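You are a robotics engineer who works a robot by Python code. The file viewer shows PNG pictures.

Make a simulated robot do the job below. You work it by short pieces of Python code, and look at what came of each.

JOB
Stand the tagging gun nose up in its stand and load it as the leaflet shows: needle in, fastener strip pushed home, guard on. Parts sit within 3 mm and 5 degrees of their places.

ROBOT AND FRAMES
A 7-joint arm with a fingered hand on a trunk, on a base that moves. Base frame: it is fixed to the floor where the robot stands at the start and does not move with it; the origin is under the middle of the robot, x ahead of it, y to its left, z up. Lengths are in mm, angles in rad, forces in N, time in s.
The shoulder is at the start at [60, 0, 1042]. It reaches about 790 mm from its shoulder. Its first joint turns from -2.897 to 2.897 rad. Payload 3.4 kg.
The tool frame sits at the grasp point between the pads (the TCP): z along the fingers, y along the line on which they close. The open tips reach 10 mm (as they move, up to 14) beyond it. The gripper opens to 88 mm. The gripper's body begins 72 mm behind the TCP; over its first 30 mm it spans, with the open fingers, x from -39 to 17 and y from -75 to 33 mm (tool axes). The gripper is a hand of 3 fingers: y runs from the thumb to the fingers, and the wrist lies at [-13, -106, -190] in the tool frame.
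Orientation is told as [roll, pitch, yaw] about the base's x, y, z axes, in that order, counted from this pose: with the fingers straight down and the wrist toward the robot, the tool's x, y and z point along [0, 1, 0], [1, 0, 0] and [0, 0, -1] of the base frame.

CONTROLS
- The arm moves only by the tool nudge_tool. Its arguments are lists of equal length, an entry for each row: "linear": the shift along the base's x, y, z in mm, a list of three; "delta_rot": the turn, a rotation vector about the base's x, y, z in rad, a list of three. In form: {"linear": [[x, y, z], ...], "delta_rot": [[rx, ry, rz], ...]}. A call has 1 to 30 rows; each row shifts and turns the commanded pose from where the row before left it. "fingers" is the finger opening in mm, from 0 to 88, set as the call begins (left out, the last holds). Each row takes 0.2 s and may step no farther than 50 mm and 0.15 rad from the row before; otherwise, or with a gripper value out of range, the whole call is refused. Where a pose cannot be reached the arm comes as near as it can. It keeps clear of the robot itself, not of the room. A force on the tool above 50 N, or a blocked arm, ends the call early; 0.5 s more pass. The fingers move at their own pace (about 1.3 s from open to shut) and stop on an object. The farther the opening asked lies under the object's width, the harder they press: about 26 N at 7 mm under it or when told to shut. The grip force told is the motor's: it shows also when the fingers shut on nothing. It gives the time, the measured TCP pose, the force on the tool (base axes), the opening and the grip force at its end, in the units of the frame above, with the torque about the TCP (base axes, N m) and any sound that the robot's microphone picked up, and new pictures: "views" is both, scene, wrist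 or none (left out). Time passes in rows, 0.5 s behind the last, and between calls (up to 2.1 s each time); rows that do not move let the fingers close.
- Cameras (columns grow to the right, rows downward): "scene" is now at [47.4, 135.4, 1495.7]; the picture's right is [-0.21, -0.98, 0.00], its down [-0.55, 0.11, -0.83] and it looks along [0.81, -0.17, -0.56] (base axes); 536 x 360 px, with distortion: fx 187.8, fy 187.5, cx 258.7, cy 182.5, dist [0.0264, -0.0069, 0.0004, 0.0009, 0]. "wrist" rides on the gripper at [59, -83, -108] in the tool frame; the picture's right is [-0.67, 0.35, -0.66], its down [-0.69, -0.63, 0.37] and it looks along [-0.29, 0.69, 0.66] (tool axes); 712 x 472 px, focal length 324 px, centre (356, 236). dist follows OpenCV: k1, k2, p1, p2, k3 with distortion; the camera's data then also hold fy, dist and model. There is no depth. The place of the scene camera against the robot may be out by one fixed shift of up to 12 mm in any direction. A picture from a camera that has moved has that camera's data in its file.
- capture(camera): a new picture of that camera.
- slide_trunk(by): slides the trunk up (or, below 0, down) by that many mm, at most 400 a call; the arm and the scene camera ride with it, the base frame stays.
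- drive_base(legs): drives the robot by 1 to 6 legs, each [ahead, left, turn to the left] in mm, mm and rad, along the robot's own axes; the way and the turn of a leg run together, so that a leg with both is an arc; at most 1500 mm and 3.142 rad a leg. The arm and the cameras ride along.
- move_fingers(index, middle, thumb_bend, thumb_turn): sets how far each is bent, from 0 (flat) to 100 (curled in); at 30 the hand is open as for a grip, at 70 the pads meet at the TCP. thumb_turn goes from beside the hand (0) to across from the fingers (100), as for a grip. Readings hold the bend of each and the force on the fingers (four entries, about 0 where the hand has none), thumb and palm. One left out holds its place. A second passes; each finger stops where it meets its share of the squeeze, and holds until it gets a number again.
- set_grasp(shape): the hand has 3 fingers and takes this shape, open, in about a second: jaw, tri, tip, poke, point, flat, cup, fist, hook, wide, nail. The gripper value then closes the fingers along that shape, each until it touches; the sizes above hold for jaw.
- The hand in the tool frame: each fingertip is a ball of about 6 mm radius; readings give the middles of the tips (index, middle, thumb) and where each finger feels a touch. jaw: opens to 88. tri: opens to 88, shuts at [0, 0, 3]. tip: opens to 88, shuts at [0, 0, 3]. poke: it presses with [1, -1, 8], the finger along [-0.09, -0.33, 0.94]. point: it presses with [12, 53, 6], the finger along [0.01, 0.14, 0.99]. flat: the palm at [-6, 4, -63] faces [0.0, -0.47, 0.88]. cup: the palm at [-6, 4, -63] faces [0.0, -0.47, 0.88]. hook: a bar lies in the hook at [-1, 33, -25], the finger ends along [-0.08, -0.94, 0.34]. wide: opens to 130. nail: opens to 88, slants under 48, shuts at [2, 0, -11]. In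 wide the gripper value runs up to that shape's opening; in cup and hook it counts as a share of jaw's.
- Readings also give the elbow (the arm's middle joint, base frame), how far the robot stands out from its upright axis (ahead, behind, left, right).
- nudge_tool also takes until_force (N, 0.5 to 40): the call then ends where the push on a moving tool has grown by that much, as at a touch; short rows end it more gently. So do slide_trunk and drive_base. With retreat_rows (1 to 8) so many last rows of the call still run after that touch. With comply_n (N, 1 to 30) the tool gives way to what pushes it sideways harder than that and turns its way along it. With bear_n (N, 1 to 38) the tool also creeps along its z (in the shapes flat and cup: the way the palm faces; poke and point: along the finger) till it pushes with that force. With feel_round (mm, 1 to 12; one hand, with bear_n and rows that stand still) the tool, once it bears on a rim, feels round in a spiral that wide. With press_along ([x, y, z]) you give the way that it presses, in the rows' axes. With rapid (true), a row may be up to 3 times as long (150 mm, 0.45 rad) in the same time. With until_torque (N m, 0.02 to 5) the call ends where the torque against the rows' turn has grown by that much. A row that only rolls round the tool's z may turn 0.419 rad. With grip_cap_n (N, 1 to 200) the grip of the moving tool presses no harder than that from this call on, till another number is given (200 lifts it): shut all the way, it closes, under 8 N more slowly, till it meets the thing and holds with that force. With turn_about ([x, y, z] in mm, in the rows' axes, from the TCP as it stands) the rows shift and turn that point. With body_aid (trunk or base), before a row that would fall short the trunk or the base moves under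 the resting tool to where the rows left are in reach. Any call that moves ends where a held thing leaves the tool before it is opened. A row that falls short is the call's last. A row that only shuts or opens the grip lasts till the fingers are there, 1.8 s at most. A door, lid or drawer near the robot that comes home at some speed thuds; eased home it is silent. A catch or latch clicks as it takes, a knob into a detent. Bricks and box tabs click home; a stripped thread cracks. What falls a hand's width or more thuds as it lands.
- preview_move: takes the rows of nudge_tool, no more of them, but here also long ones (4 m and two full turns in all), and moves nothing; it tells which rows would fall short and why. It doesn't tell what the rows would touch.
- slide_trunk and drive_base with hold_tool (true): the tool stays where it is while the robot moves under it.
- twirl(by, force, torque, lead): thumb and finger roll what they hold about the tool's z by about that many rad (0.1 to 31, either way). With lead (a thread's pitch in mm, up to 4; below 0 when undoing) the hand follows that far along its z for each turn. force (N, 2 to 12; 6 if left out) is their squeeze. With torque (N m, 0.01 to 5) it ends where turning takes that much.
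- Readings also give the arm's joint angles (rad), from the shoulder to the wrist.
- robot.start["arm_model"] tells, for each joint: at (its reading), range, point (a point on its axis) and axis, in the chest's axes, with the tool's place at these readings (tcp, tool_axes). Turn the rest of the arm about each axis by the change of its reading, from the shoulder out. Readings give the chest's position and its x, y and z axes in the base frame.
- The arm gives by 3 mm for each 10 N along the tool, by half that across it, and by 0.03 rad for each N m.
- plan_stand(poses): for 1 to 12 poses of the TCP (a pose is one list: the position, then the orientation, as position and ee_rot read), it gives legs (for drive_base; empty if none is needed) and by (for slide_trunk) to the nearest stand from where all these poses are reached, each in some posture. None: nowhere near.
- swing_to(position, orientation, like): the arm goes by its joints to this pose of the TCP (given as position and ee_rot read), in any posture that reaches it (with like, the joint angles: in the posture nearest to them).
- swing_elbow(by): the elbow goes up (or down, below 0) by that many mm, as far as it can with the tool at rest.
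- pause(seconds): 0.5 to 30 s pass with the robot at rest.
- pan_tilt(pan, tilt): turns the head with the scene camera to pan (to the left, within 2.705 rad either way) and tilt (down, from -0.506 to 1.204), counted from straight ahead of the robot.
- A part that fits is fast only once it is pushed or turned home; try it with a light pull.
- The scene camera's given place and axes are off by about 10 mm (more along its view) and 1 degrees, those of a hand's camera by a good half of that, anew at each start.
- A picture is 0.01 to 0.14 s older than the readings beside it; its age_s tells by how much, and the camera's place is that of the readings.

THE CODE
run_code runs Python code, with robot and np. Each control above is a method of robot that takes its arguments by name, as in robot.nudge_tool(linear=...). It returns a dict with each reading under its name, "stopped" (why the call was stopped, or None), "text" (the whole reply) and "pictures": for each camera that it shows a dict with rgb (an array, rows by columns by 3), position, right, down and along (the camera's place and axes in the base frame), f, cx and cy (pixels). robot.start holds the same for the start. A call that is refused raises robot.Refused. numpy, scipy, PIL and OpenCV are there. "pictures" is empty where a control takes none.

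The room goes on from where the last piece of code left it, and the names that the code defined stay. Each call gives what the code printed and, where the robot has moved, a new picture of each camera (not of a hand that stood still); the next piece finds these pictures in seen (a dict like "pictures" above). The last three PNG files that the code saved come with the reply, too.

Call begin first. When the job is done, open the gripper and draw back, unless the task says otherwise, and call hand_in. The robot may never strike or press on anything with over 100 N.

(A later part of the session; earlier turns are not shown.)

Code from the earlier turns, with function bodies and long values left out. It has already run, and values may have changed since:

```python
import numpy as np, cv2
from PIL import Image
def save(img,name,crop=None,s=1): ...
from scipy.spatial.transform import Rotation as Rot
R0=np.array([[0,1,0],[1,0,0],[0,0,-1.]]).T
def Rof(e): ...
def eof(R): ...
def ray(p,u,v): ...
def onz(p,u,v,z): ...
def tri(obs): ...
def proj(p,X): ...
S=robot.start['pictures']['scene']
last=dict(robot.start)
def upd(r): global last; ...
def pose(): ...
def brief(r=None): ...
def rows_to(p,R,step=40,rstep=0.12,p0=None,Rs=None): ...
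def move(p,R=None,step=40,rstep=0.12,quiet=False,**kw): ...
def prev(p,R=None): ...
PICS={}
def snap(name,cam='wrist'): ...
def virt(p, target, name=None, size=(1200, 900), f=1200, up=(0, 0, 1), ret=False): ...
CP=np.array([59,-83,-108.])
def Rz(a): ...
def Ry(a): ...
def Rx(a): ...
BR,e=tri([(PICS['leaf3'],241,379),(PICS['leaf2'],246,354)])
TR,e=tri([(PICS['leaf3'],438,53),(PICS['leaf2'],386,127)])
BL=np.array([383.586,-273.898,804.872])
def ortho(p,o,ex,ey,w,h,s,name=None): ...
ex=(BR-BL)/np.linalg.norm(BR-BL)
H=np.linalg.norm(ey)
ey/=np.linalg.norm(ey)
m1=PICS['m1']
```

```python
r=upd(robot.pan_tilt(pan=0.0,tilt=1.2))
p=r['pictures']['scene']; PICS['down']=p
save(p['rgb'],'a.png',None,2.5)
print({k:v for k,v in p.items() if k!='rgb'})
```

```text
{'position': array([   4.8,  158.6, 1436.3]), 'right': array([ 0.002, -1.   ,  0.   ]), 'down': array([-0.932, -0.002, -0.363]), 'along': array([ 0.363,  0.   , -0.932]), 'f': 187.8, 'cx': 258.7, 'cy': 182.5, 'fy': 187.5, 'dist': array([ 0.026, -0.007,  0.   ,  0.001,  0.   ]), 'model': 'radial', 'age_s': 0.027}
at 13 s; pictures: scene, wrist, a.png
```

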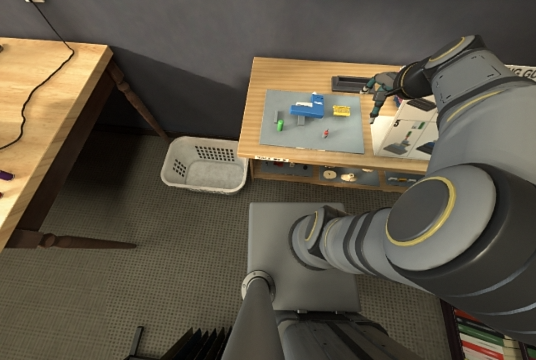

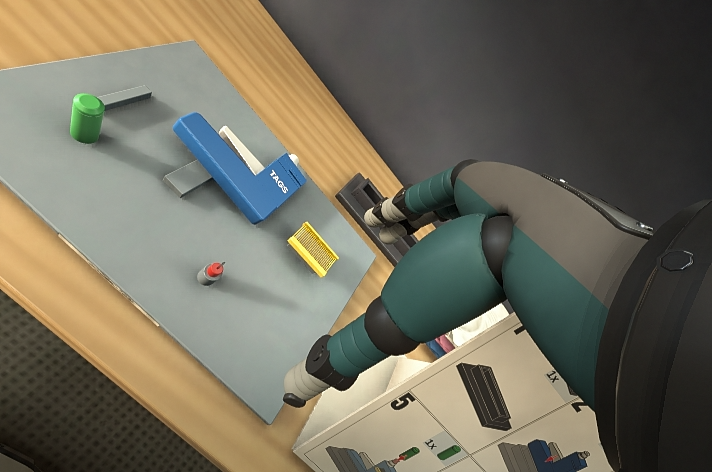

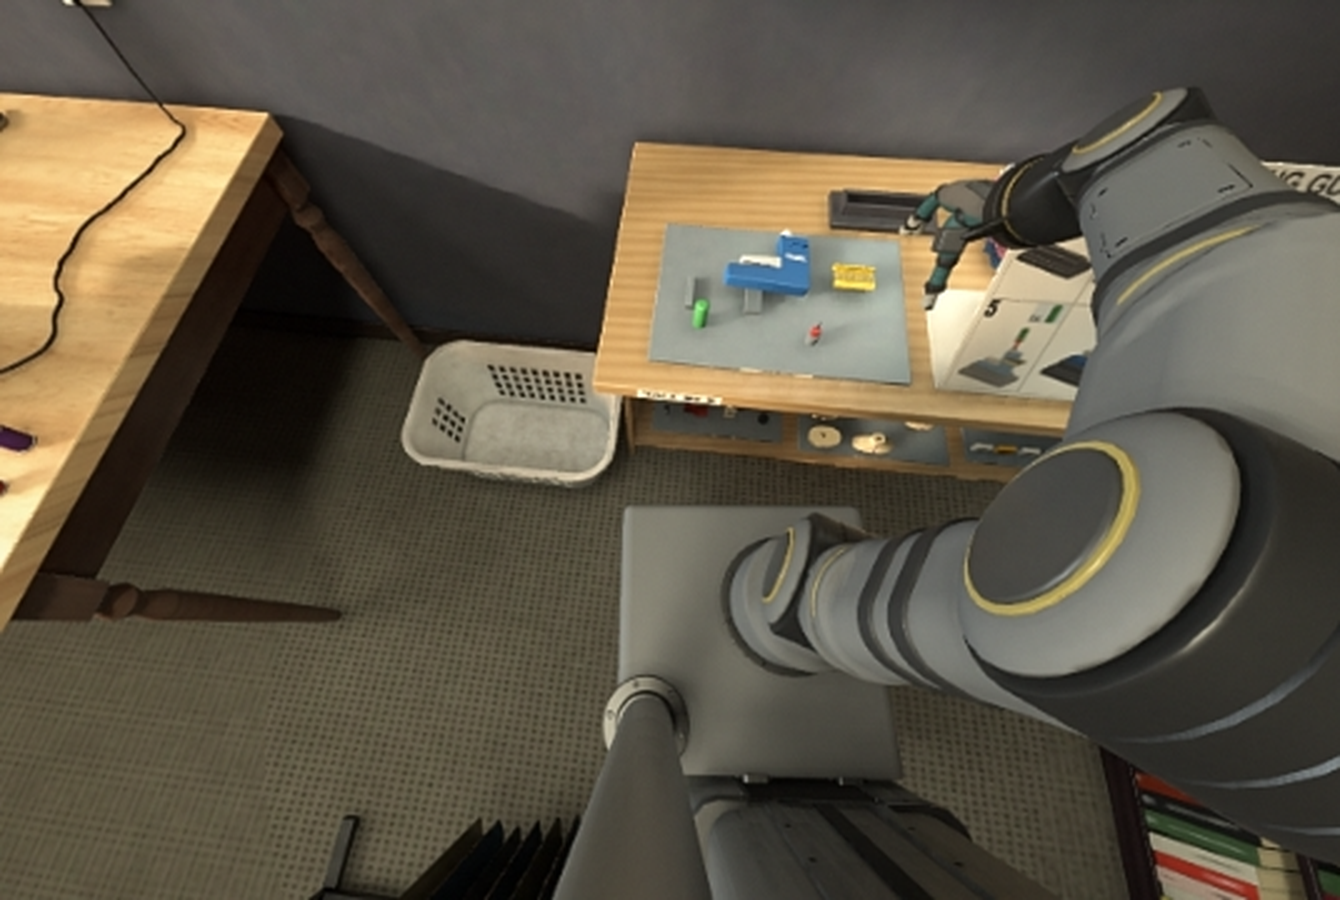

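```python
p=PICS['down']
print('platform',onz(p,250,203,870),onz(p,343,203,870))
print('desk edge',onz(p,238,154,803),onz(p,420,168,803))
move([350,-100,1050],R0)
r=upd(robot.drive_base(legs=[[90,0,0]]))
print(r['text'])
r=upd(robot.pan_tilt(pan=-0.45,tilt=0.85))
```

```text
platform [156.807 185.621 870.   ] [ 157.691 -101.435  870.   ]
desk edge [368.895 238.493 803.   ] [ 309.653 -432.539  803.   ]
t 14.3 pos [351.0, -100.0, 1048.9] rot [0.0, -0.001, 0.003] F [0.2, -0.3, 0.1] M [-0.01, 0.0, 0.0] w 87.4 g 0.0 stop None
time: 15.7
position: [440.2, -99.5, 1048.5]
ee_rot: [0.0, -0.003, 0.003]
ft_force: [0.8, -0.1, -0.8]
moment: [-0.01, 0.0, 0.0]
gripper_width: 87.4
grip_force: 0.1
shape: jaw
bend: [30.0, 30.0, 30.0, 97.0]
finger forces: [0.1, 0.1, 0.1, 0.1, 0.0, 0.0]
fingertips: [[5.2, 48.6, 1.7], [-8.9, 49.7, 2.5], [0.5, -50.2, 0.9]]
joint angles: [0.414, -0.494, -0.105, 2.316, 0.37, 0.775, -0.716]
elbow: [61.4, 33.6, 1283.1]
trunk travel left (down, up): [-511.0, 79.0]
robot x, y, heading: [91.6, 1.2, 0.002]
stands out: [414.0, 245.0, 238.0, 238.0]
chest position: [89.5, 0.2, 1037.6]
chest axes: [[1.0, 0.0018, 0.0007], [-0.0018, 1.0, -0.0005], [-0.0007, 0.0005, 1.0]]
head pan, tilt: [0.002, 1.201]
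at 17 s; pictures: scene, wrist
```

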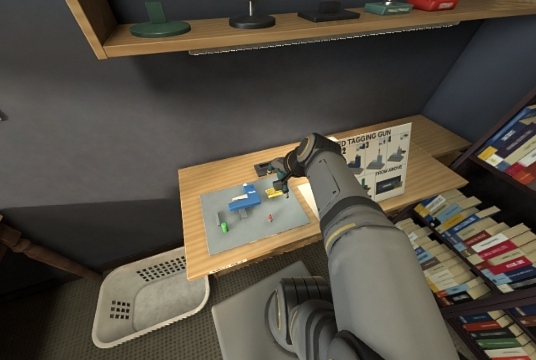

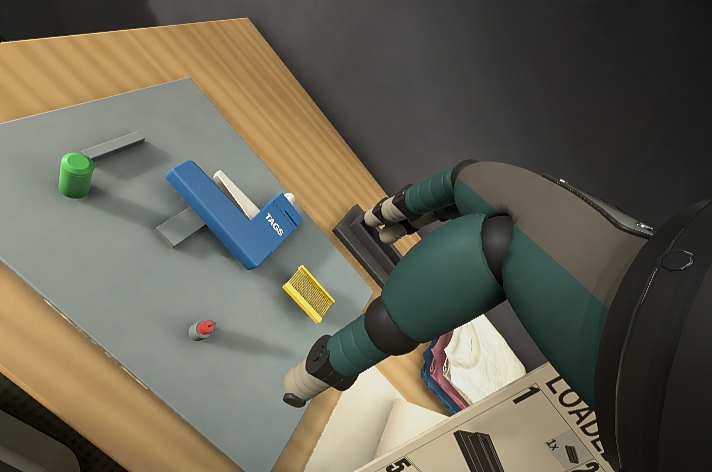

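```python
p=snap('c0')
tp,tR=p['tp'],p['tR']
CR=tR.T@np.stack([p['right'],p['down'],p['along']],1); CPm=tR.T@(p['position']-tp)
print(CR,CPm)
for k in PICS:
    q=PICS[k]
    if 'tR' in q: print(k,q['tR'].T@(q['position']-q['tp']),Rot.from_matrix(CR.T@q['tR'].T@np.stack([q['right'],q['down'],q['along']],1)).as_rotvec())
WR=np.array([-13,-106,-190.])
def lookpose(target,R,dist,uv=(220,220)):
    d=CR@np.array([(uv[0]-356)/324.1,(uv[1]-236)/324.1,1]);d/=np.linalg.norm(d)
    cam=np.array(target,float)-R@d*dist
    return cam-R@CP
T=[590,-50,815]
for yaw,pit,rol in [(0,0,0),(-0.8,0,0),(-1.5,0,0),(0.6,0,0),(0,0.45,0),(-0.7,-0.4,0)]:
    R=Rz(yaw)@Ry(pit)@Rx(rol)@R0
    t=lookpose(T,R,270);print(yaw,pit,t,'wrist',t+R@WR)
```

```text
[[-0.671 -0.684 -0.286]
 [ 0.347 -0.63   0.695]
 [-0.655  0.367  0.66 ]] [  58.625  -83.04  -108.608]
leaf1 [  59.908  -84.492 -107.525] [ 0.001  0.    -0.002]
start [  59.008  -83.5   -108.441] [-0.    -0.    -0.005]
leaf2 [  57.015  -82.903 -107.353] [-0.001 -0.    -0.002]
leaf3 [  58.172  -82.886 -108.429] [ 0.    -0.001 -0.001]
m1 [  58.629  -83.959 -107.582] [ 0.001  0.002 -0.002]
c0 [  58.625  -83.04  -108.608] [-0. -0. -0.]
0 0 [ 528.67  -116.352  935.067] wrist [ 422.67  -129.352 1125.067]
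-0.8 0 [499.673 -52.232 935.067] wrist [ 416.497   14.75  1125.067]
-1.5 0 [519.476   6.483 935.067] wrist [ 499.011  111.298 1125.067]
0.6 0 [ 576.847 -139.392  935.067] wrist [ 496.702 -209.973 1125.067]
0 0.45 [ 587.001 -116.352  949.791] wrist [ 574.197 -129.352 1166.982]
-0.7 -0.4 [468.289 -34.236 901.706] wrist [ 328.65    66.383 1035.43 ]
at 17 s; pictures: none, as the robot has not moved
```

```python
def view(name,T,R,dist,uv=(220,220),**kw):
    t=lookpose(T,R,dist,uv)
    r=move(t,R,**kw)
    if 'out of reach' in r['text']: print('!! out of reach')
    upd(robot.pause(seconds=0.5))
    p=snap(name); print(name,'elbow',last['elbow'],'q',last['joint angles'])
    return p
p=view('c1',T,R0,290); save(p['rgb'],'a.png',None,1.5)
p=view('c2',T,Rz(-0.8)@R0,290); save(p['rgb'],'b.png',None,1.5)
p=view('c3',T,Rz(-1.5)@R0,290); save(p['rgb'],'c.png',None,1.5)
```

```text
t 18.6 pos [518.1, -117.2, 950.1] rot [0.002, 0.001, -0.004] F [0.8, 0.1, -0.3] M [0.02, 0.02, -0.03] w 87.6 g 0.1 stop None
c1 elbow [171.7, -10.8, 1300.0] q [0.262, -0.044, -0.199, 2.255, 0.675, 0.422, -1.007]
t 21.1 pos [492.2, -45.8, 954.7] rot [-0.002, -0.006, -0.795] F [0.2, 0.1, 0.5] M [-0.01, 0.06, 0.01] w 87.6 g 0.1 stop None
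c2 elbow [139.0, 48.2, 1294.5] q [0.787, -0.253, 0.808, 2.374, -0.56, 0.564, 1.264]
t 23.3 pos [518.6, 17.4, 950.8] rot [0.007, 0.004, -1.499] F [0.1, 0.2, -0.3] M [-0.02, 0.0, -0.01] w 87.6 g 0.0 stop None
c3 elbow [264.9, -45.6, 1268.4] q [0.62, 0.414, 1.096, 1.937, -0.951, 1.456, 2.337]
at 24 s; pictures: scene, wrist, a.png, b.png, c.png
```

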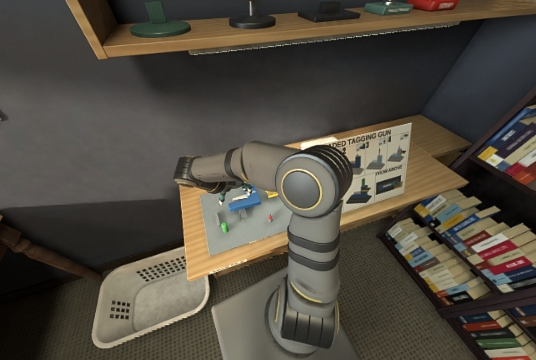

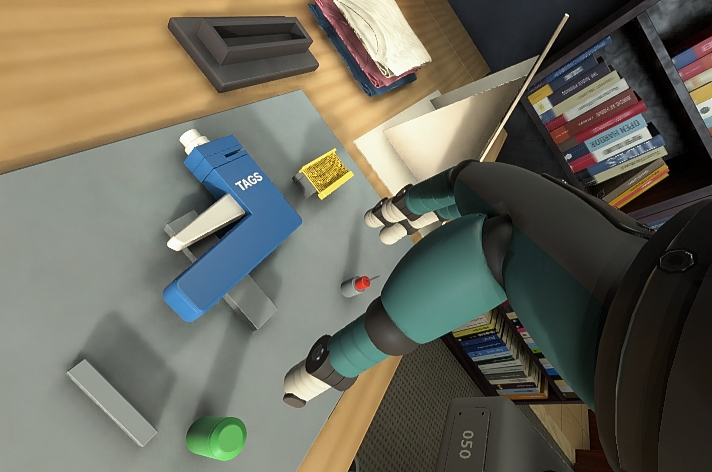

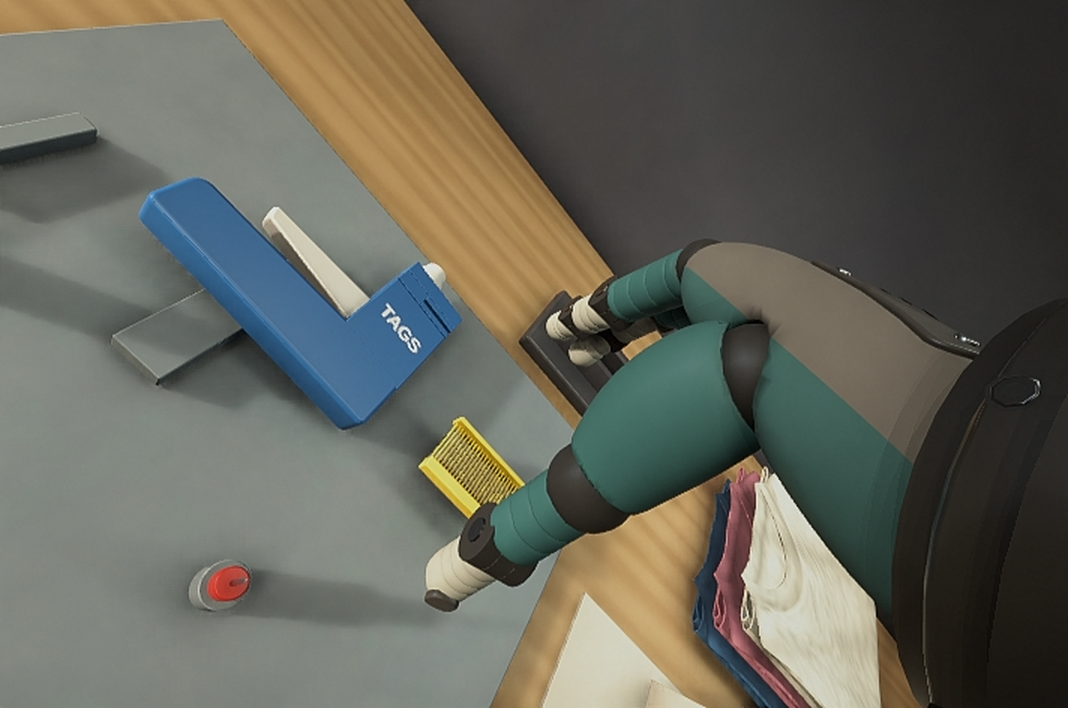

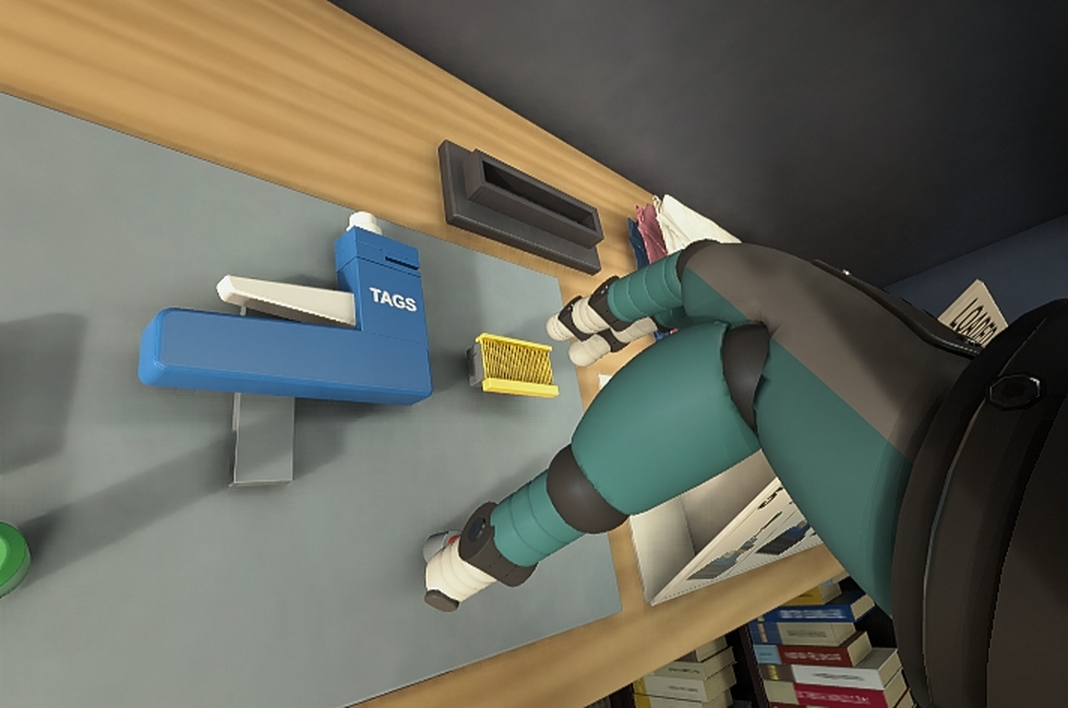

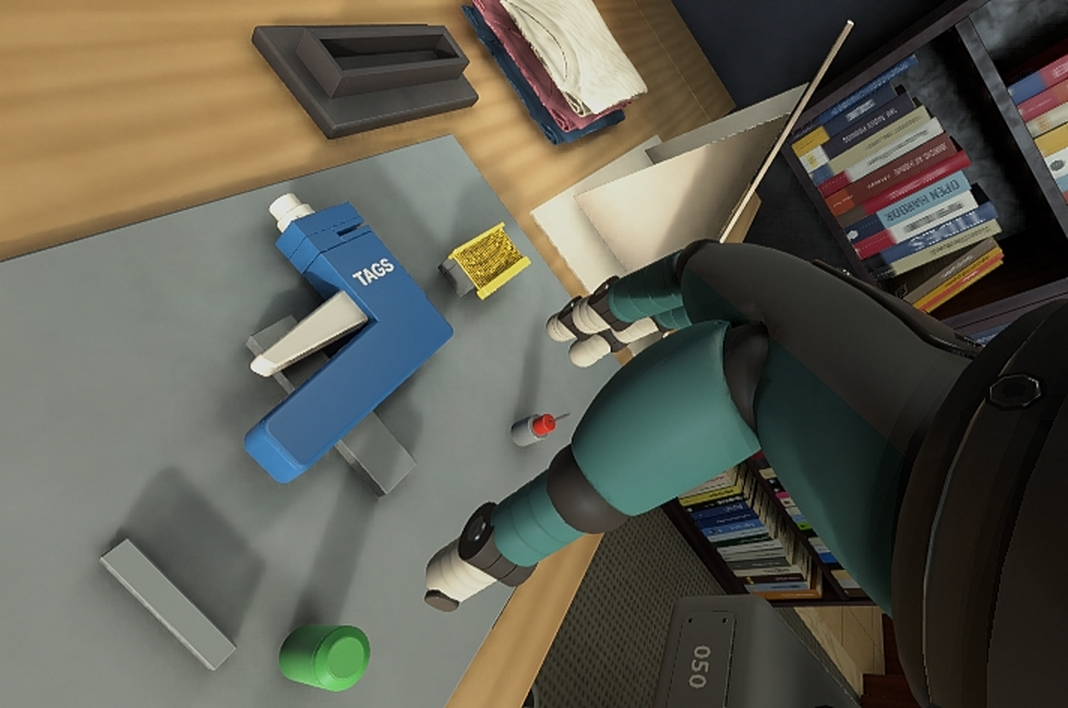

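```python
TS=[735,-215,820]
for R,T_,d in [(Rz(-1.2)@R0,TS,270),(Rz(-1.0)@Ry(-0.35)@R0,TS,260)]:
    t=lookpose(T_,R,d);print(t,t+R@WR);
R=Rz(-1.2)@R0
prev(lookpose(TS,R,280),R)
```

```text
[ 650.934 -181.881  940.067] [ 600.408  -87.796 1130.067]
[ 630.302 -174.243  905.656] [ 530.362  -42.656 1047.79 ]
every row is in reach
fingertips at the last pose, as now bent (base frame): [[670.0, -221.0, 947.0], [658.0, -227.0, 946.0], [630.0, -130.0, 948.0]]
at 24 s; pictures: scene, wrist
```

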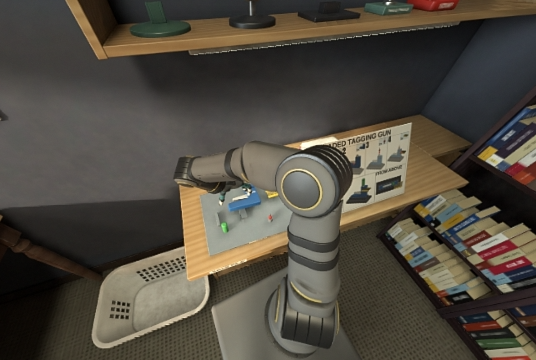

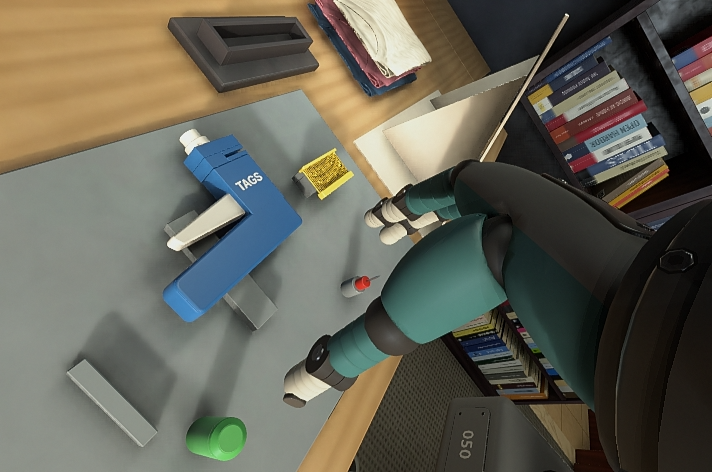

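```python
p=view('c4',TS,Rz(-1.2)@R0,270); save(p['rgb'],'a.png',None,1.5)
p=view('c5',TS,Rz(-0.7)@Ry(-0.3)@R0,270); save(p['rgb'],'b.png',None,1.5)
p=view('c6',[600,-90,815],Rz(-1.3)@Ry(0.35)@R0,260); save(p['rgb'],'c.png',None,1.5)
```

```text
t 25.9 pos [649.0, -183.1, 938.0] rot [-0.005, 0.004, -1.204] F [1.1, 0.1, -0.4] M [0.02, 0.01, -0.02] w 87.6 g 0.0 stop None
c4 elbow [301.6, -121.1, 1215.6] q [0.812, 0.742, 0.885, 1.487, -1.293, 1.161, 1.644]
t 28.0 pos [621.0, -202.8, 917.6] rot [-0.006, -0.302, -0.697] F [0.1, -0.1, -0.2] M [0.01, -0.01, -0.01] w 87.6 g 0.1 stop None
c5 elbow [243.7, -114.7, 1252.8] q [1.059, 0.497, 0.84, 2.03, -2.007, 0.606, 2.002]
t 30.6 pos [533.5, -95.0, 941.3] rot [0.006, 0.349, -1.293] F [0.6, -0.6, -0.9] M [-0.03, 0.01, 0.0] w 87.6 g 0.0 stop None
c6 elbow [220.4, -90.0, 1274.5] q [1.171, 0.377, 1.133, 1.927, -0.724, 1.054, 1.583]
at 31 s; pictures: scene, wrist, a.png, b.png, c.png
```

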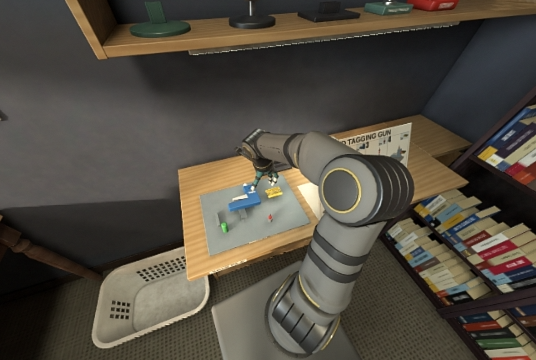

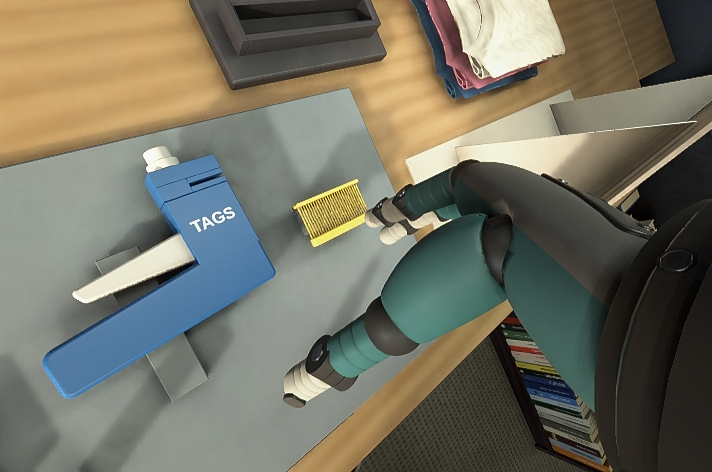

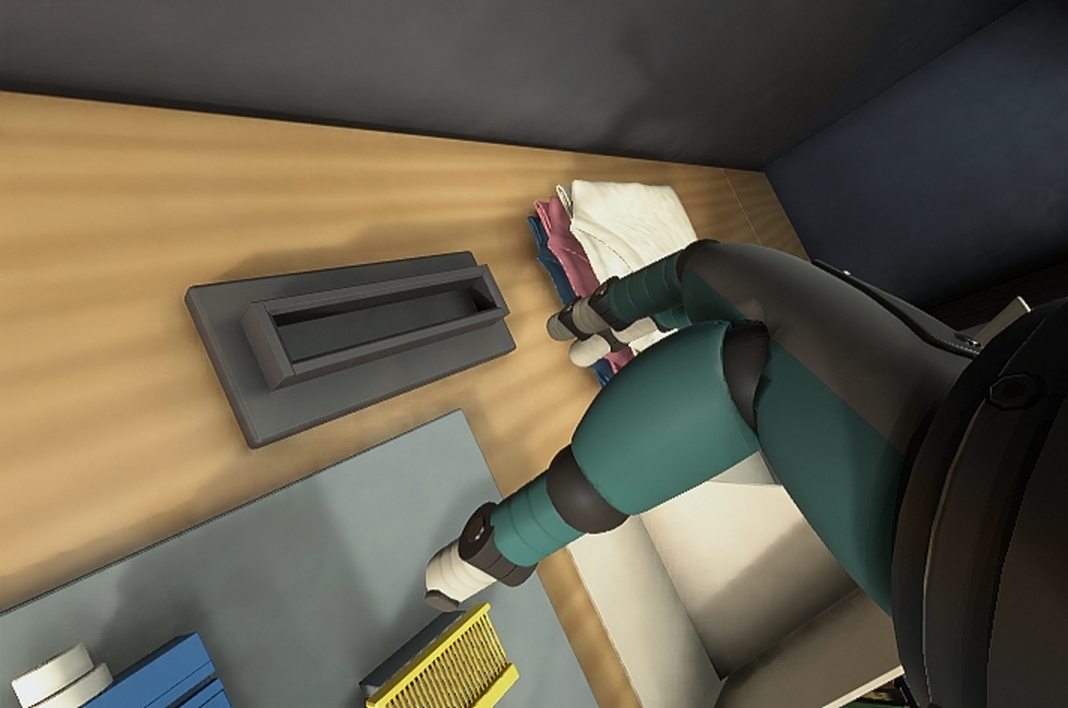

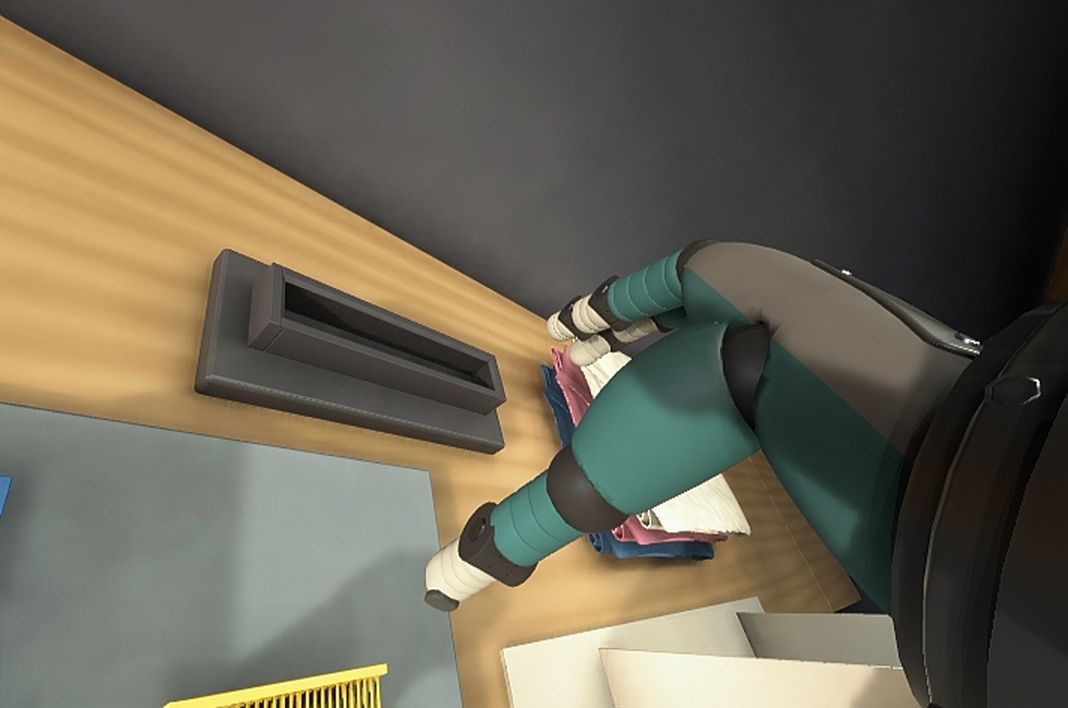

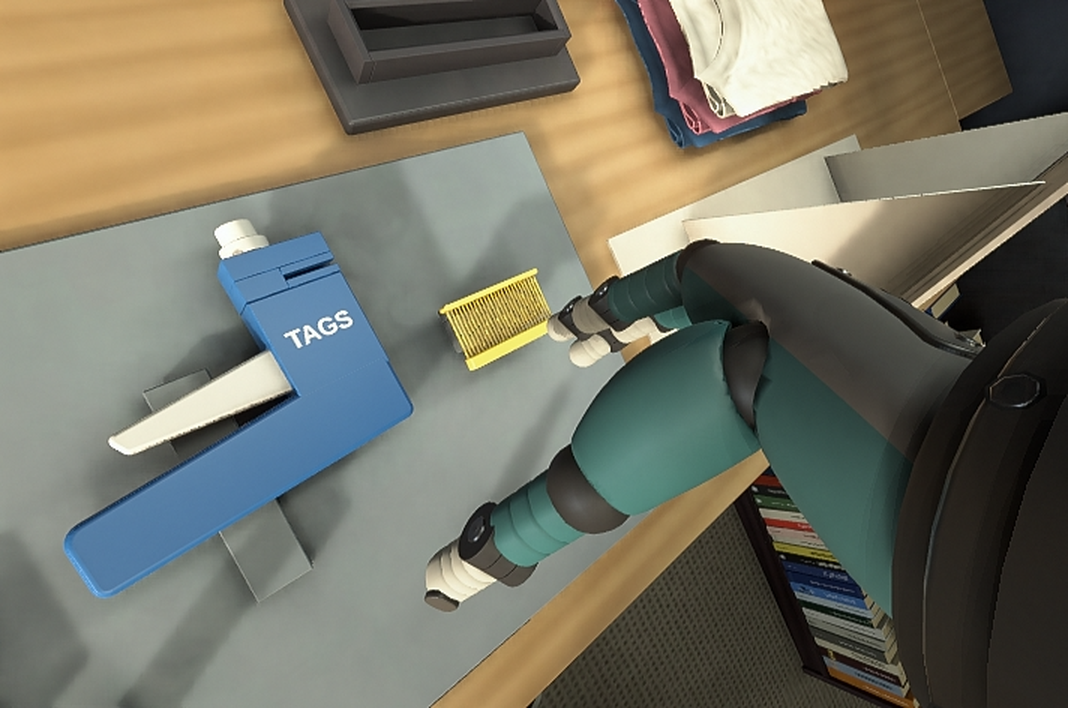

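```python
for R,T_,d in [(Rz(-0.3)@Ry(0.5)@R0,[580,-70,815],270),(Rz(0.55)@R0,[590,-70,815],260),(Rz(0.2)@Ry(-0.45)@R0,[590,-70,815],300)]:
    t=lookpose(T_,R,d);print(t,t+R@WR,t+R@CP)
p=view('c7',[580,-70,815],Rz(-0.3)@Ry(0.5)@R0,270); save(p['rgb'],'a.png',None,1.5)
```

```text
[ 563.966 -134.494  949.772] [ 558.278 -146.342 1167.332] [ 561.281  -71.905 1084.344]
[ 576.811 -155.597  926.621] [ 493.238 -222.084 1116.621] [ 475.213 -148.681 1034.621]
[ 473.081 -162.235  912.281] [ 301.123 -210.357 1037.259] [ 342.073 -128.592  973.427]
t 34.3 pos [561.6, -134.7, 951.9] rot [-0.003, 0.497, -0.306] F [0.8, -0.2, -0.3] M [0.01, 0.03, -0.03] w 87.6 g 0.1 stop None
c7 elbow [247.8, -167.2, 1216.4] q [1.208, 0.768, 1.246, 1.587, -0.813, 1.204, 0.463]
at 35 s; pictures: scene, wrist, a.png
```

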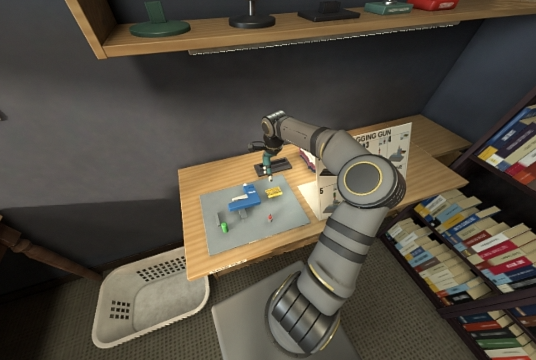

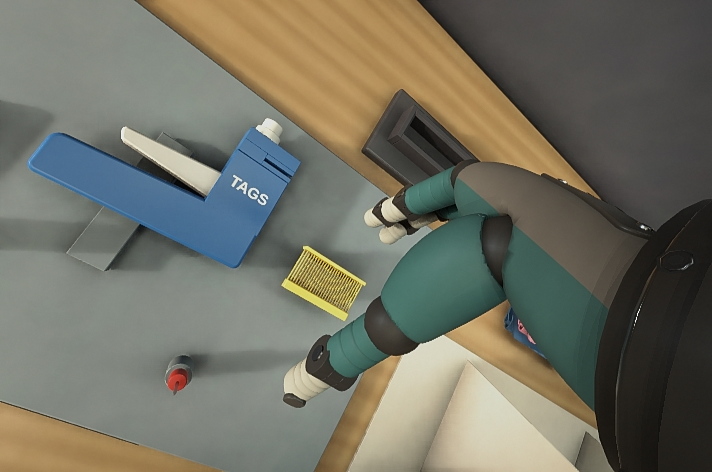

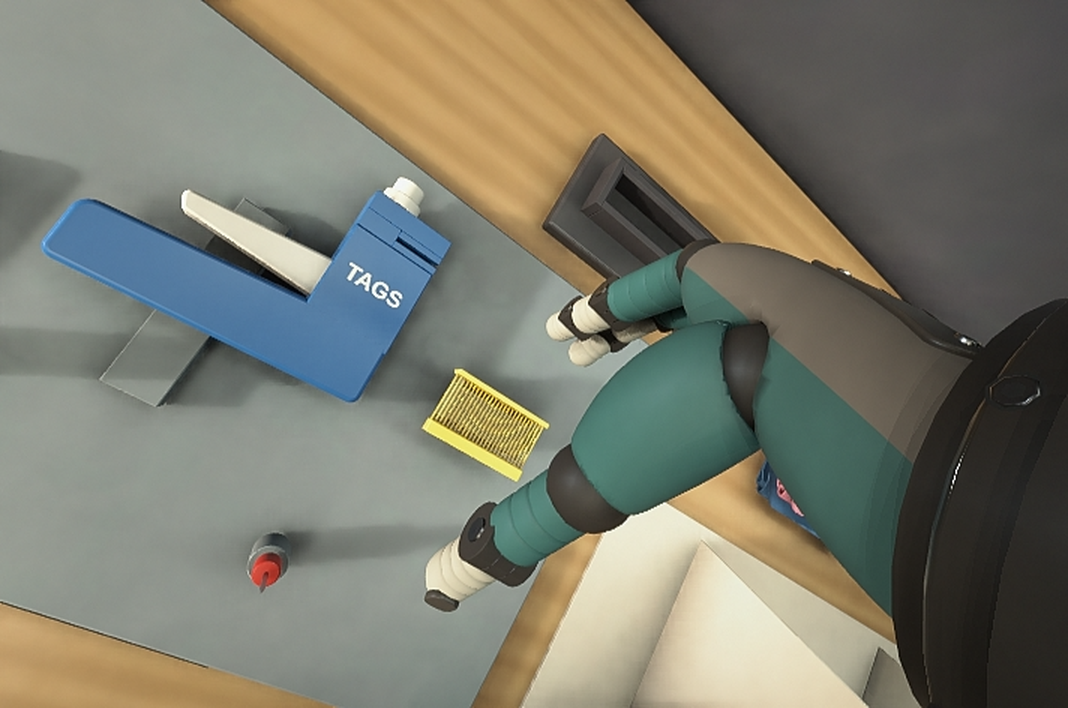

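```python
p=view('c8',[590,-40,815],Rz(0.35)@Ry(0.1)@R0,270); save(p['rgb'],'a.png',None,1.5)
p=view('c9',[590,-30,815],Rz(-0.1)@Ry(-0.4)@R0,300); save(p['rgb'],'b.png',None,1.5)
```

```text
t 36.8 pos [566.9, -118.1, 938.9] rot [0.001, 0.104, 0.347] F [0.3, 0.1, 0.1] M [0.0, -0.01, -0.01] w 87.6 g 0.0 stop None
c8 elbow [188.1, -215.7, 1188.4] q [1.562, 0.967, 1.543, 1.901, -0.946, 0.822, -0.098]
t 38.8 pos [495.6, -97.3, 926.3] rot [-0.026, -0.23, 0.061] F [-0.5, -0.5, -0.3] M [0.01, -0.01, 0.0] w 87.6 g 0.1 stop None
!! out of reach
c9 elbow [103.0, -93.5, 1275.9] q [2.361, 0.435, 1.904, 2.559, -1.148, -0.061, 0.511]
at 39 s; pictures: scene, wrist, a.png, b.png
```

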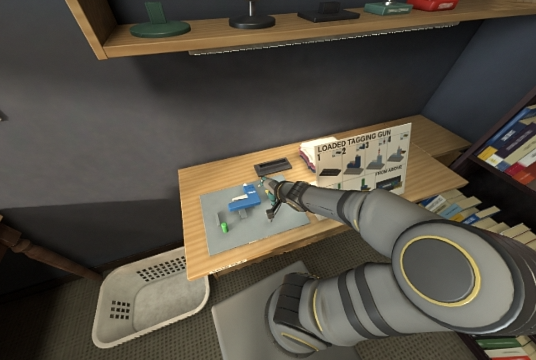

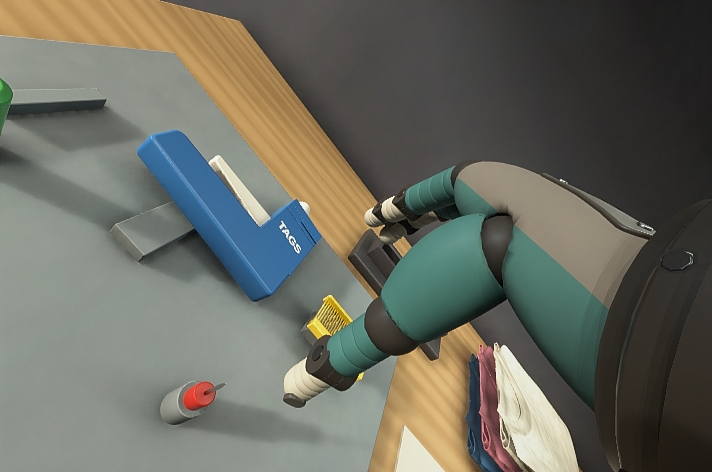

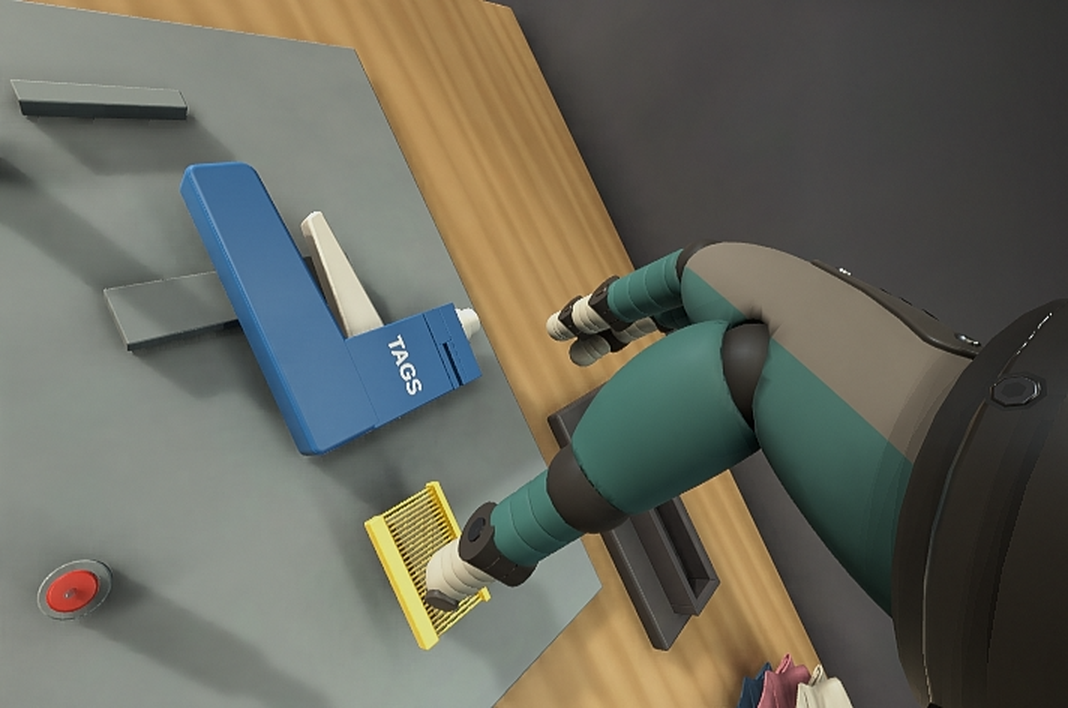

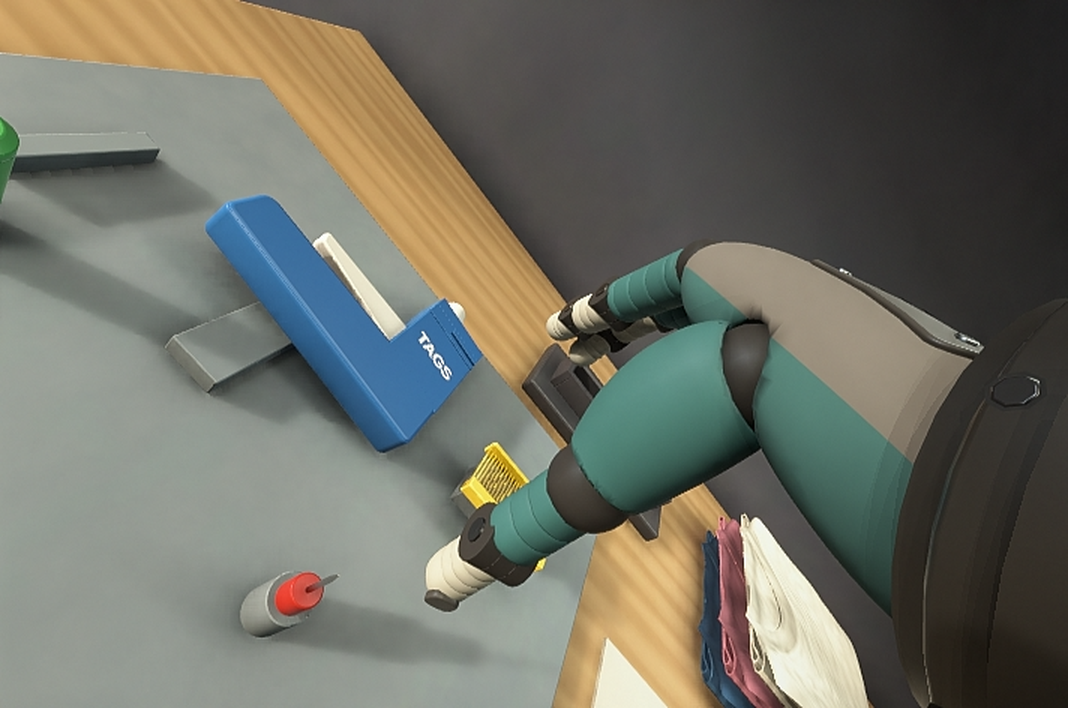

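```python
from scipy.optimize import least_squares
def h(U,V): return ((U+0.5)/1.5-0.5,(V+0.5)/1.5-0.5)
OBS={
'matBL':{'c1':h(222,19),'c8':h(355,48),'c9':h(261,78),'c0':(189,78)},
'matBR':{'c2':h(556,279),'c3':h(452,135),'c4':h(460,408),'c5':h(429,471),'c6':h(524,131),'c8':h(601,587)},
'deskBL':{'c8':h(512,7),'c9':h(361,31),'c0':(247,18)},
'paper':{'c1':h(584,593),'c3':h(530,212),'c5':h(501,649),'c6':h(609,238),'c9':h(607,638)},
'tip':{'c3':h(569,414),'c7':h(262,592),'c9':h(338,575),'c8':h(68,594)},
'slotend':{'c2':h(385,258),'c6':h(283,277),'c7':h(398,239),'c8':h(446,344),'c1':h(424,301),'c3':h(336,233)},
'inner':{'c1':h(346,319),'c2':h(359,331),'c3':h(376,320),'c6':h(299,396),'c7':h(307,302),'c8':h(345,339),'c9':h(390,341)},
'rib':{'c3':h(574,195),'c5':h(599,648),'c6':h(682,219),'c7':h(703,540),'c1':h(651,680)},
}
HE=np.zeros(6)
def cam(p,he=None,dp=None,src='cam'):
    he=HE if he is None else he
    if src=='cam':
        Rc=np.stack([p['right'],p['down'],p['along']],1);U,_,Vt=np.linalg.svd(Rc);Rc=U@Vt;o=np.array(p['position'],float)
    else:
        Rc=p['tR']@CR;o=p['tp']+p['tR']@CP
    o=o+Rc@he[:3];Rc=Rc@Rot.from_rotvec(he[3:6]).as_matrix()
    if dp is not None:
        o=o+dp[:3];Rc=Rot.from_rotvec(dp[3:]).as_matrix()@Rc
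    f=p['f']*(1+(he[6] if len(he)>6 else 0))
    return dict(rgb=p['rgb'],position=o,right=Rc[:,0],down=Rc[:,1],along=Rc[:,2],f=f,cx=p['cx']-0.5,cy=p['cy']-0.5)
names=list(OBS)
X0=np.array([tri([(cam(PICS[k]),*uv) for k,uv in OBS[n].items()])[0] for n in names])
for src in('cam','tcp'):
    def res(x):
        he=x[:6];X=x[6:].reshape(-1,3);C={k:cam(PICS[k],he,src=src) for k in PICS if k[0]=='c'}
        return np.concatenate([proj(C[k],X[i])[0]-uv for i,n in enumerate(names) for k,uv in OBS[n].items()])
    x0=np.r_[np.zeros(6),X0.ravel()]
    s=least_squares(res,x0,loss='soft_l1')
    print(src,np.std(res(x0)),np.std(s.fun),s.x[:3],s.x[3:6]*57.3)
    for i,n in enumerate(names): print(n,s.x[6:].reshape(-1,3)[i])
    if src=='cam': HE0=s.x[:6].copy(); print(s.fun.reshape(-1,2).T.round(1))
```

```text
cam 3.302792210685339 0.6518852276151916 [-2.027  3.769 -7.997] [-0.139 -0.346 -0.423]
matBL [701.261 131.805 803.298]
matBR [ 658.708 -265.077  803.004]
deskBL [914.754 190.181 795.995]
paper [ 565.849 -291.037  799.283]
tip [456.85  -92.542 855.804]
slotend [628.44  -75.341 829.215]
inner [577.468 -52.084 832.643]
rib [ 547.751 -371.852  801.696]
[[ 0.2 -0.3 -0.3  0.5  1.5 -0.5 -0.5  0.  -0.4  0.3 -0.3 -0.3  0.8  0.4  0.1  0.9 -1.  -1.5  0.2  0.  -0.  -0.   0.9 -0.  -0.1 -1.   0.4 -0.1 -0.1
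   2.3  0.6 -0.8  0.   0.1 -0.7 -0.3  0.   0.4 -1.   0.9]
 [ 0.6  0.1 -0.5 -0.4 -0.7 -0.4  0.4  0.8 -0.2  0.5  0.4 -0.6  0.   0.5 -0.4 -0.1  0.4 -0.3  0.6 -0.4 -0.4  0.5 -0.5 -0.7 -0.2 -0.5  0.6  1.5  1.7
  -1.2  1.2 -0.4 -0.3 -0.2 -0.2  0.4 -0.5  0.4 -0.2  0.1]]
tcp 3.226919527301369 0.8112905595968511 [-0.352  4.869 -7.588] [ 0.096 -0.357 -0.417]
matBL [698.133 127.511 809.946]
matBR [ 658.871 -264.823  806.33 ]
deskBL [909.424 186.573 802.63 ]
paper [ 566.204 -288.464  804.241]
tip [458.152 -92.956 859.884]
slotend [628.998 -76.507 831.884]
inner [578.226 -53.172 835.575]
rib [ 548.411 -370.268  805.226]
at 39 s; pictures: none, as the robot has not moved
```

```python
HE=HE0.copy()
def T3(**kw):
    X,e=tri([(cam(PICS[k]),*h(*uv)) for k,uv in kw.items()]); return X,e
print('stand base FL bottom',T3(c2=(447,221),c3=(331,139),c4=(254,448),c5=(196,392),c6=(349,134)))
print('stand base BL top',T3(c2=(444,139),c3=(255,26),c4=(189,287),c5=(223,249),c7=(603,133)))
print('stand base FR bottom',T3(c2=(593,275),c3=(474,105),c5=(496,453),c6=(573,90),c8=(666,649)))
print('rim FL',T3(c2=(484,184),c3=(340,70),c4=(283,377),c5=(274,326),c6=(366,52)))
print('rim BL',T3(c2=(476,149),c3=(308,27),c4=(256,302),c5=(274,263),c7=(614,160)))
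print('rim FR',T3(c2=(603,239),c3=(469,62),c4=(510,311),c5=(506,398),c6=(571,29)))
print('rim BR',T3(c2=(597,209),c3=(443,25),c4=(486,264),c5=(497,357),c8=(720,582)))
print('gun nose-end right top',T3(c1=(461,319),c2=(418,249),c3=(348,201),c6=(321,232),c7=(452,243),c8=(481,376)))
print('gun nose-end left top',T3(c1=(418,262),c2=(355,226),c3=(297,223),c6=(231,260),c7=(380,191),c8=(451,303)))
print('gun back right',T3(c1=(362,423),c2=(433,396),c3=(456,333),c6=(415,411),c7=(356,404),c8=(316,455)))
print('gun back left',T3(c2=(155,387),c3=(287,484),c6=(104,599),c7=(41,244),c8=(193,166)))
print('strip T left',T3(c1=(463,417),c2=(484,333),c6=(441,306),c7=(458,369),c8=(437,481)))
print('strip T right',T3(c2=(551,346),c3=(503,222),c4=(487,604),c6=(535,269),c7=(549,425)))
print('strip bar left front',T3(c1=(419,466),c2=(482,392),c3=(481,299),c6=(471,371),c7=(423,428),c8=(364,523)))
print('strip bar right front',T3(c2=(559,396),c3=(530,262),c4=(520,676),c7=(516,480),c8=(427,649)))
print('block FL top',T3(c1=(113,336),c3=(388,494),c6=(259,602),c7=(100,379),c8=(105,289),c9=(176,335)))
print('block FR top',T3(c1=(160,378),c3=(416,463),c6=(314,567),c7=(158,405),c8=(128,345),c9=(215,383)))
print('guard top',T3(c3=(347,656)),tri([(cam(PICS['c3']),*h(347,656)),(cam(PICS['c0']),76,161)]))
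```

```text
stand base FL bottom (array([ 692.638, -153.389,  799.329]), [1.8, 0.8, 1.6, 0.7, 0.3])
stand base BL top (array([ 771.41 , -161.098,  807.75 ]), [1.4, 1.0, 1.3, 1.1, 0.8])
stand base FR bottom (array([ 675.425, -329.505,  801.319]), [3.3, 1.3, 0.4, 2.0, 6.4])
rim FL (array([ 713.863, -170.669,  830.423]), [0.7, 2.7, 1.8, 2.6, 2.2])
rim BL (array([ 746.031, -170.959,  832.286]), [1.4, 1.7, 3.4, 0.1, 3.7])
rim FR (array([ 699.499, -320.694,  829.076]), [1.9, 1.1, 1.7, 1.0, 2.2])
rim BR (array([ 734.18 , -323.309,  829.848]), [0.7, 0.9, 0.4, 1.3, 0.9])
gun nose-end right top (array([ 641.727, -101.373,  826.679]), [1.4, 0.6, 0.9, 1.1, 0.7, 0.7])
gun nose-end left top (array([642.752, -57.091, 834.54 ]), [1.3, 1.7, 0.7, 2.8, 1.3, 0.5])
gun back right (array([541.428, -93.765, 827.115]), [1.6, 1.3, 0.4, 0.4, 1.1, 0.4])
gun back left (array([549.753,  39.803, 837.923]), [6.0, 1.9, 1.7, 2.4, 4.6])
strip T left (array([ 580.493, -133.75 ,  835.199]), [0.7, 0.5, 1.1, 0.7, 0.6])
strip T right (array([ 573.862, -196.431,  835.482]), [1.0, 0.6, 0.7, 0.6, 0.2])
strip bar left front (array([ 543.742, -131.169,  827.088]), [1.2, 2.0, 1.1, 1.1, 0.6, 0.1])
strip bar right front (array([ 537.196, -192.501,  834.171]), [1.4, 1.0, 1.7, 1.0, 0.6])
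block FL top (array([507.683,   6.51 , 816.435]), [0.6, 0.1, 0.4, 0.6, 0.3, 0.5])
block FR top (array([505.275, -17.415, 814.874]), [1.1, 0.6, 1.1, 0.7, 0.6, 0.6])
guard top (array([482.749,  73.999, 832.311]), [0.0]) (array([490.059,  79.029, 854.067]), [1.7, 1.7])
at 39 s; pictures: none, as the robot has not moved
```

```python
from scipy.ndimage import map_coordinates, gaussian_filter
HANDPOLY=np.array([(360,212),(400,180),(455,155),(520,160),(650,220),(680,195),(712,190),(712,472),(590,472),(590,415),(505,312),(420,350),(390,365),(350,395),(300,412),(278,400),(280,365),(310,335),(365,305),(385,270),(410,242),(375,250),(360,230)],np.int32)
def mkmask(poly):
    m=np.ones((472,712),np.uint8); 
    if poly is not None: cv2.fillPoly(m,[np.array(poly,np.int32)],0)
    m[:4]=0;m[-4:]=0;m[:,:4]=0;m[:,-4:]=0
    return m
MASK=mkmask(HANDPOLY)
def boxedges(lo,hi,which='tbv'):
    x0,y0,z0=lo;x1,y1,z1=hi;E=[]
    c=[(x0,y0),(x1,y0),(x1,y1),(x0,y1)]
    for i in range(4):
        a,b=c[i],c[(i+1)%4]
        if 't' in which:E.append(((*a,z1),(*b,z1)))
        if 'b' in which:E.append(((*a,z0),(*b,z0)))
        if 'v' in which:E.append(((*a,z0),(*a,z1)))
    return E
def occluded(o,X,boxes):
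    occ=np.zeros(len(X),bool)
    for (Rb,tb,lo,hi) in boxes:
        oo=Rb.T@(o-tb);D=(X-tb)@Rb-oo
        lo=np.array(lo)+0.4;hi=np.array(hi)-0.4
        with np.errstate(divide='ignore',invalid='ignore'):
            t1=(lo-oo)/D;t2=(hi-oo)/D
        tn=np.minimum(t1,t2).max(1);tf=np.maximum(t1,t2).min(1)
        occ|=(tn<tf)&(tn<1)&(tf>0)
    return occ
def xf(E,R,t): return np.array(E,float)@R.T+t
def measure(c,E,boxes,w=3,sp=4,mask=None,thr=6,trim=0.08):
    # returns edge index, fraction, measured pixel, normal
    mask=MASK if mask is None else mask
    img=c['rgb'].astype(np.float32);out=[]
    for i,(A,B) in enumerate(E):
        if (A-c['position'])@c['along']<20 and (B-c['position'])@c['along']<20: continue
        n=int(max(2,min(60,np.linalg.norm(A-B)/np.linalg.norm((A+B)/2-c['position'])*c['f']/sp)))
        s=np.linspace(trim,1-trim,n);X=A+s[:,None]*(B-A)
        ok=((X-c['position'])@c['along']>30)&~occluded(c['position'],X,boxes)
        px=proj(c,X);px2=proj(c,X+(B-A)*1e-3);t=px2-px;t/=np.linalg.norm(t,axis=1)[:,None]+1e-12;nn=np.stack([-t[:,1],t[:,0]],1)
        ok&=(px[:,0]>0)&(px[:,0]<711)&(px[:,1]>0)&(px[:,1]<471)
        ok[ok]&=mask[px[ok,1].astype(int),px[ok,0].astype(int)]>0
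        if not ok.any(): continue
        s,px,t,nn=s[ok],px[ok],t[ok],nn[ok]
        k=np.arange(-w-1,w+1.01,0.25);a=np.arange(-2,2.1,1)
        P=px[:,None,None]+k[None,:,None,None]*nn[:,None,None]+a[None,None,:,None]*t[:,None,None]
        pr=np.stack([map_coordinates(img[...,ch],[P[...,1],P[...,0]],order=1,mode='nearest').mean(2) for ch in range(3)],-1)
        g=np.linalg.norm(pr[:,6:]-pr[:,:-6],axis=-1)/1.5;kk=k[3:-3]
        gw=g*np.exp(-0.5*(kk/(w*0.9))**2);j=gw.argmax(1)
        for m in range(len(s)):
            jj=j[m]
            while 0<jj<len(kk)-1 and g[m,jj+1]>g[m,jj]: jj+=1
            while 0<jj<len(kk)-1 and g[m,jj-1]>g[m,jj]: jj-=1
            if jj in(0,len(kk)-1) or g[m,jj]<thr: continue
            d=g[m,jj-1]-2*g[m,jj]+g[m,jj+1];off=kk[jj]+(0.25*0.5*(g[m,jj-1]-g[m,jj+1])/d if d<0 else 0)
            out.append((i,s[m],*(px[m]+off*nn[m]),*nn[m]))
    return np.array(out).reshape(-1,6)
def eres(c,E,M):
    i=M[:,0].astype(int);X=E[i,0]+M[:,1:2]*(E[i,1]-E[i,0])
    return ((proj(c,X)-M[:,2:4])*M[:,4:6]).sum(1)
def draw(c,E,name=None,crop=None,s=3,boxes=(),col=(255,0,255),M=None,pts=None):
    crop=crop or (0,0,712,472)
    im=np.array(Image.fromarray(c['rgb']).crop(crop).resize((int((crop[2]-crop[0])*s),int((crop[3]-crop[1])*s)),Image.BICUBIC))
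    tr=lambda px:(px+0.5-np.array(crop[:2]))*s-0.5
    for A,B in E:
        X=A+np.linspace(0,1,40)[:,None]*(B-A)
        ok=((X-c['position'])@c['along']>30)&~occluded(c['position'],X,boxes)
        px=tr(proj(c,X))
        for k in range(39):
            if ok[k] and ok[k+1] and np.abs(px[k:k+2]).max()<1e4: cv2.line(im,tuple((px[k]*16).astype(int)),tuple((px[k+1]*16).astype(int)),col,1,cv2.LINE_AA,4)
    if M is not None:
        for q in tr(M[:,2:4]): cv2.circle(im,tuple((q*16).astype(int)),20,(0,255,0),-1,cv2.LINE_AA,4)
    if pts is not None:
        for q in tr(proj(c,pts)): cv2.drawMarker(im,tuple(np.round(q).astype(int)),(0,255,255),cv2.MARKER_CROSS,12,1)
    if name: Image.fromarray(im).save(name)
    return im
save(PICS['c4']['rgb'],'a.png',(110,150,360,310),5)
save(PICS['c7']['rgb'],'b.png',(10,100,380,330),4)
save(PICS['c6']['rgb'],'c.png',(120,130,390,300),5)
```

```text
at 39 s; pictures: a.png, b.png, c.png
```

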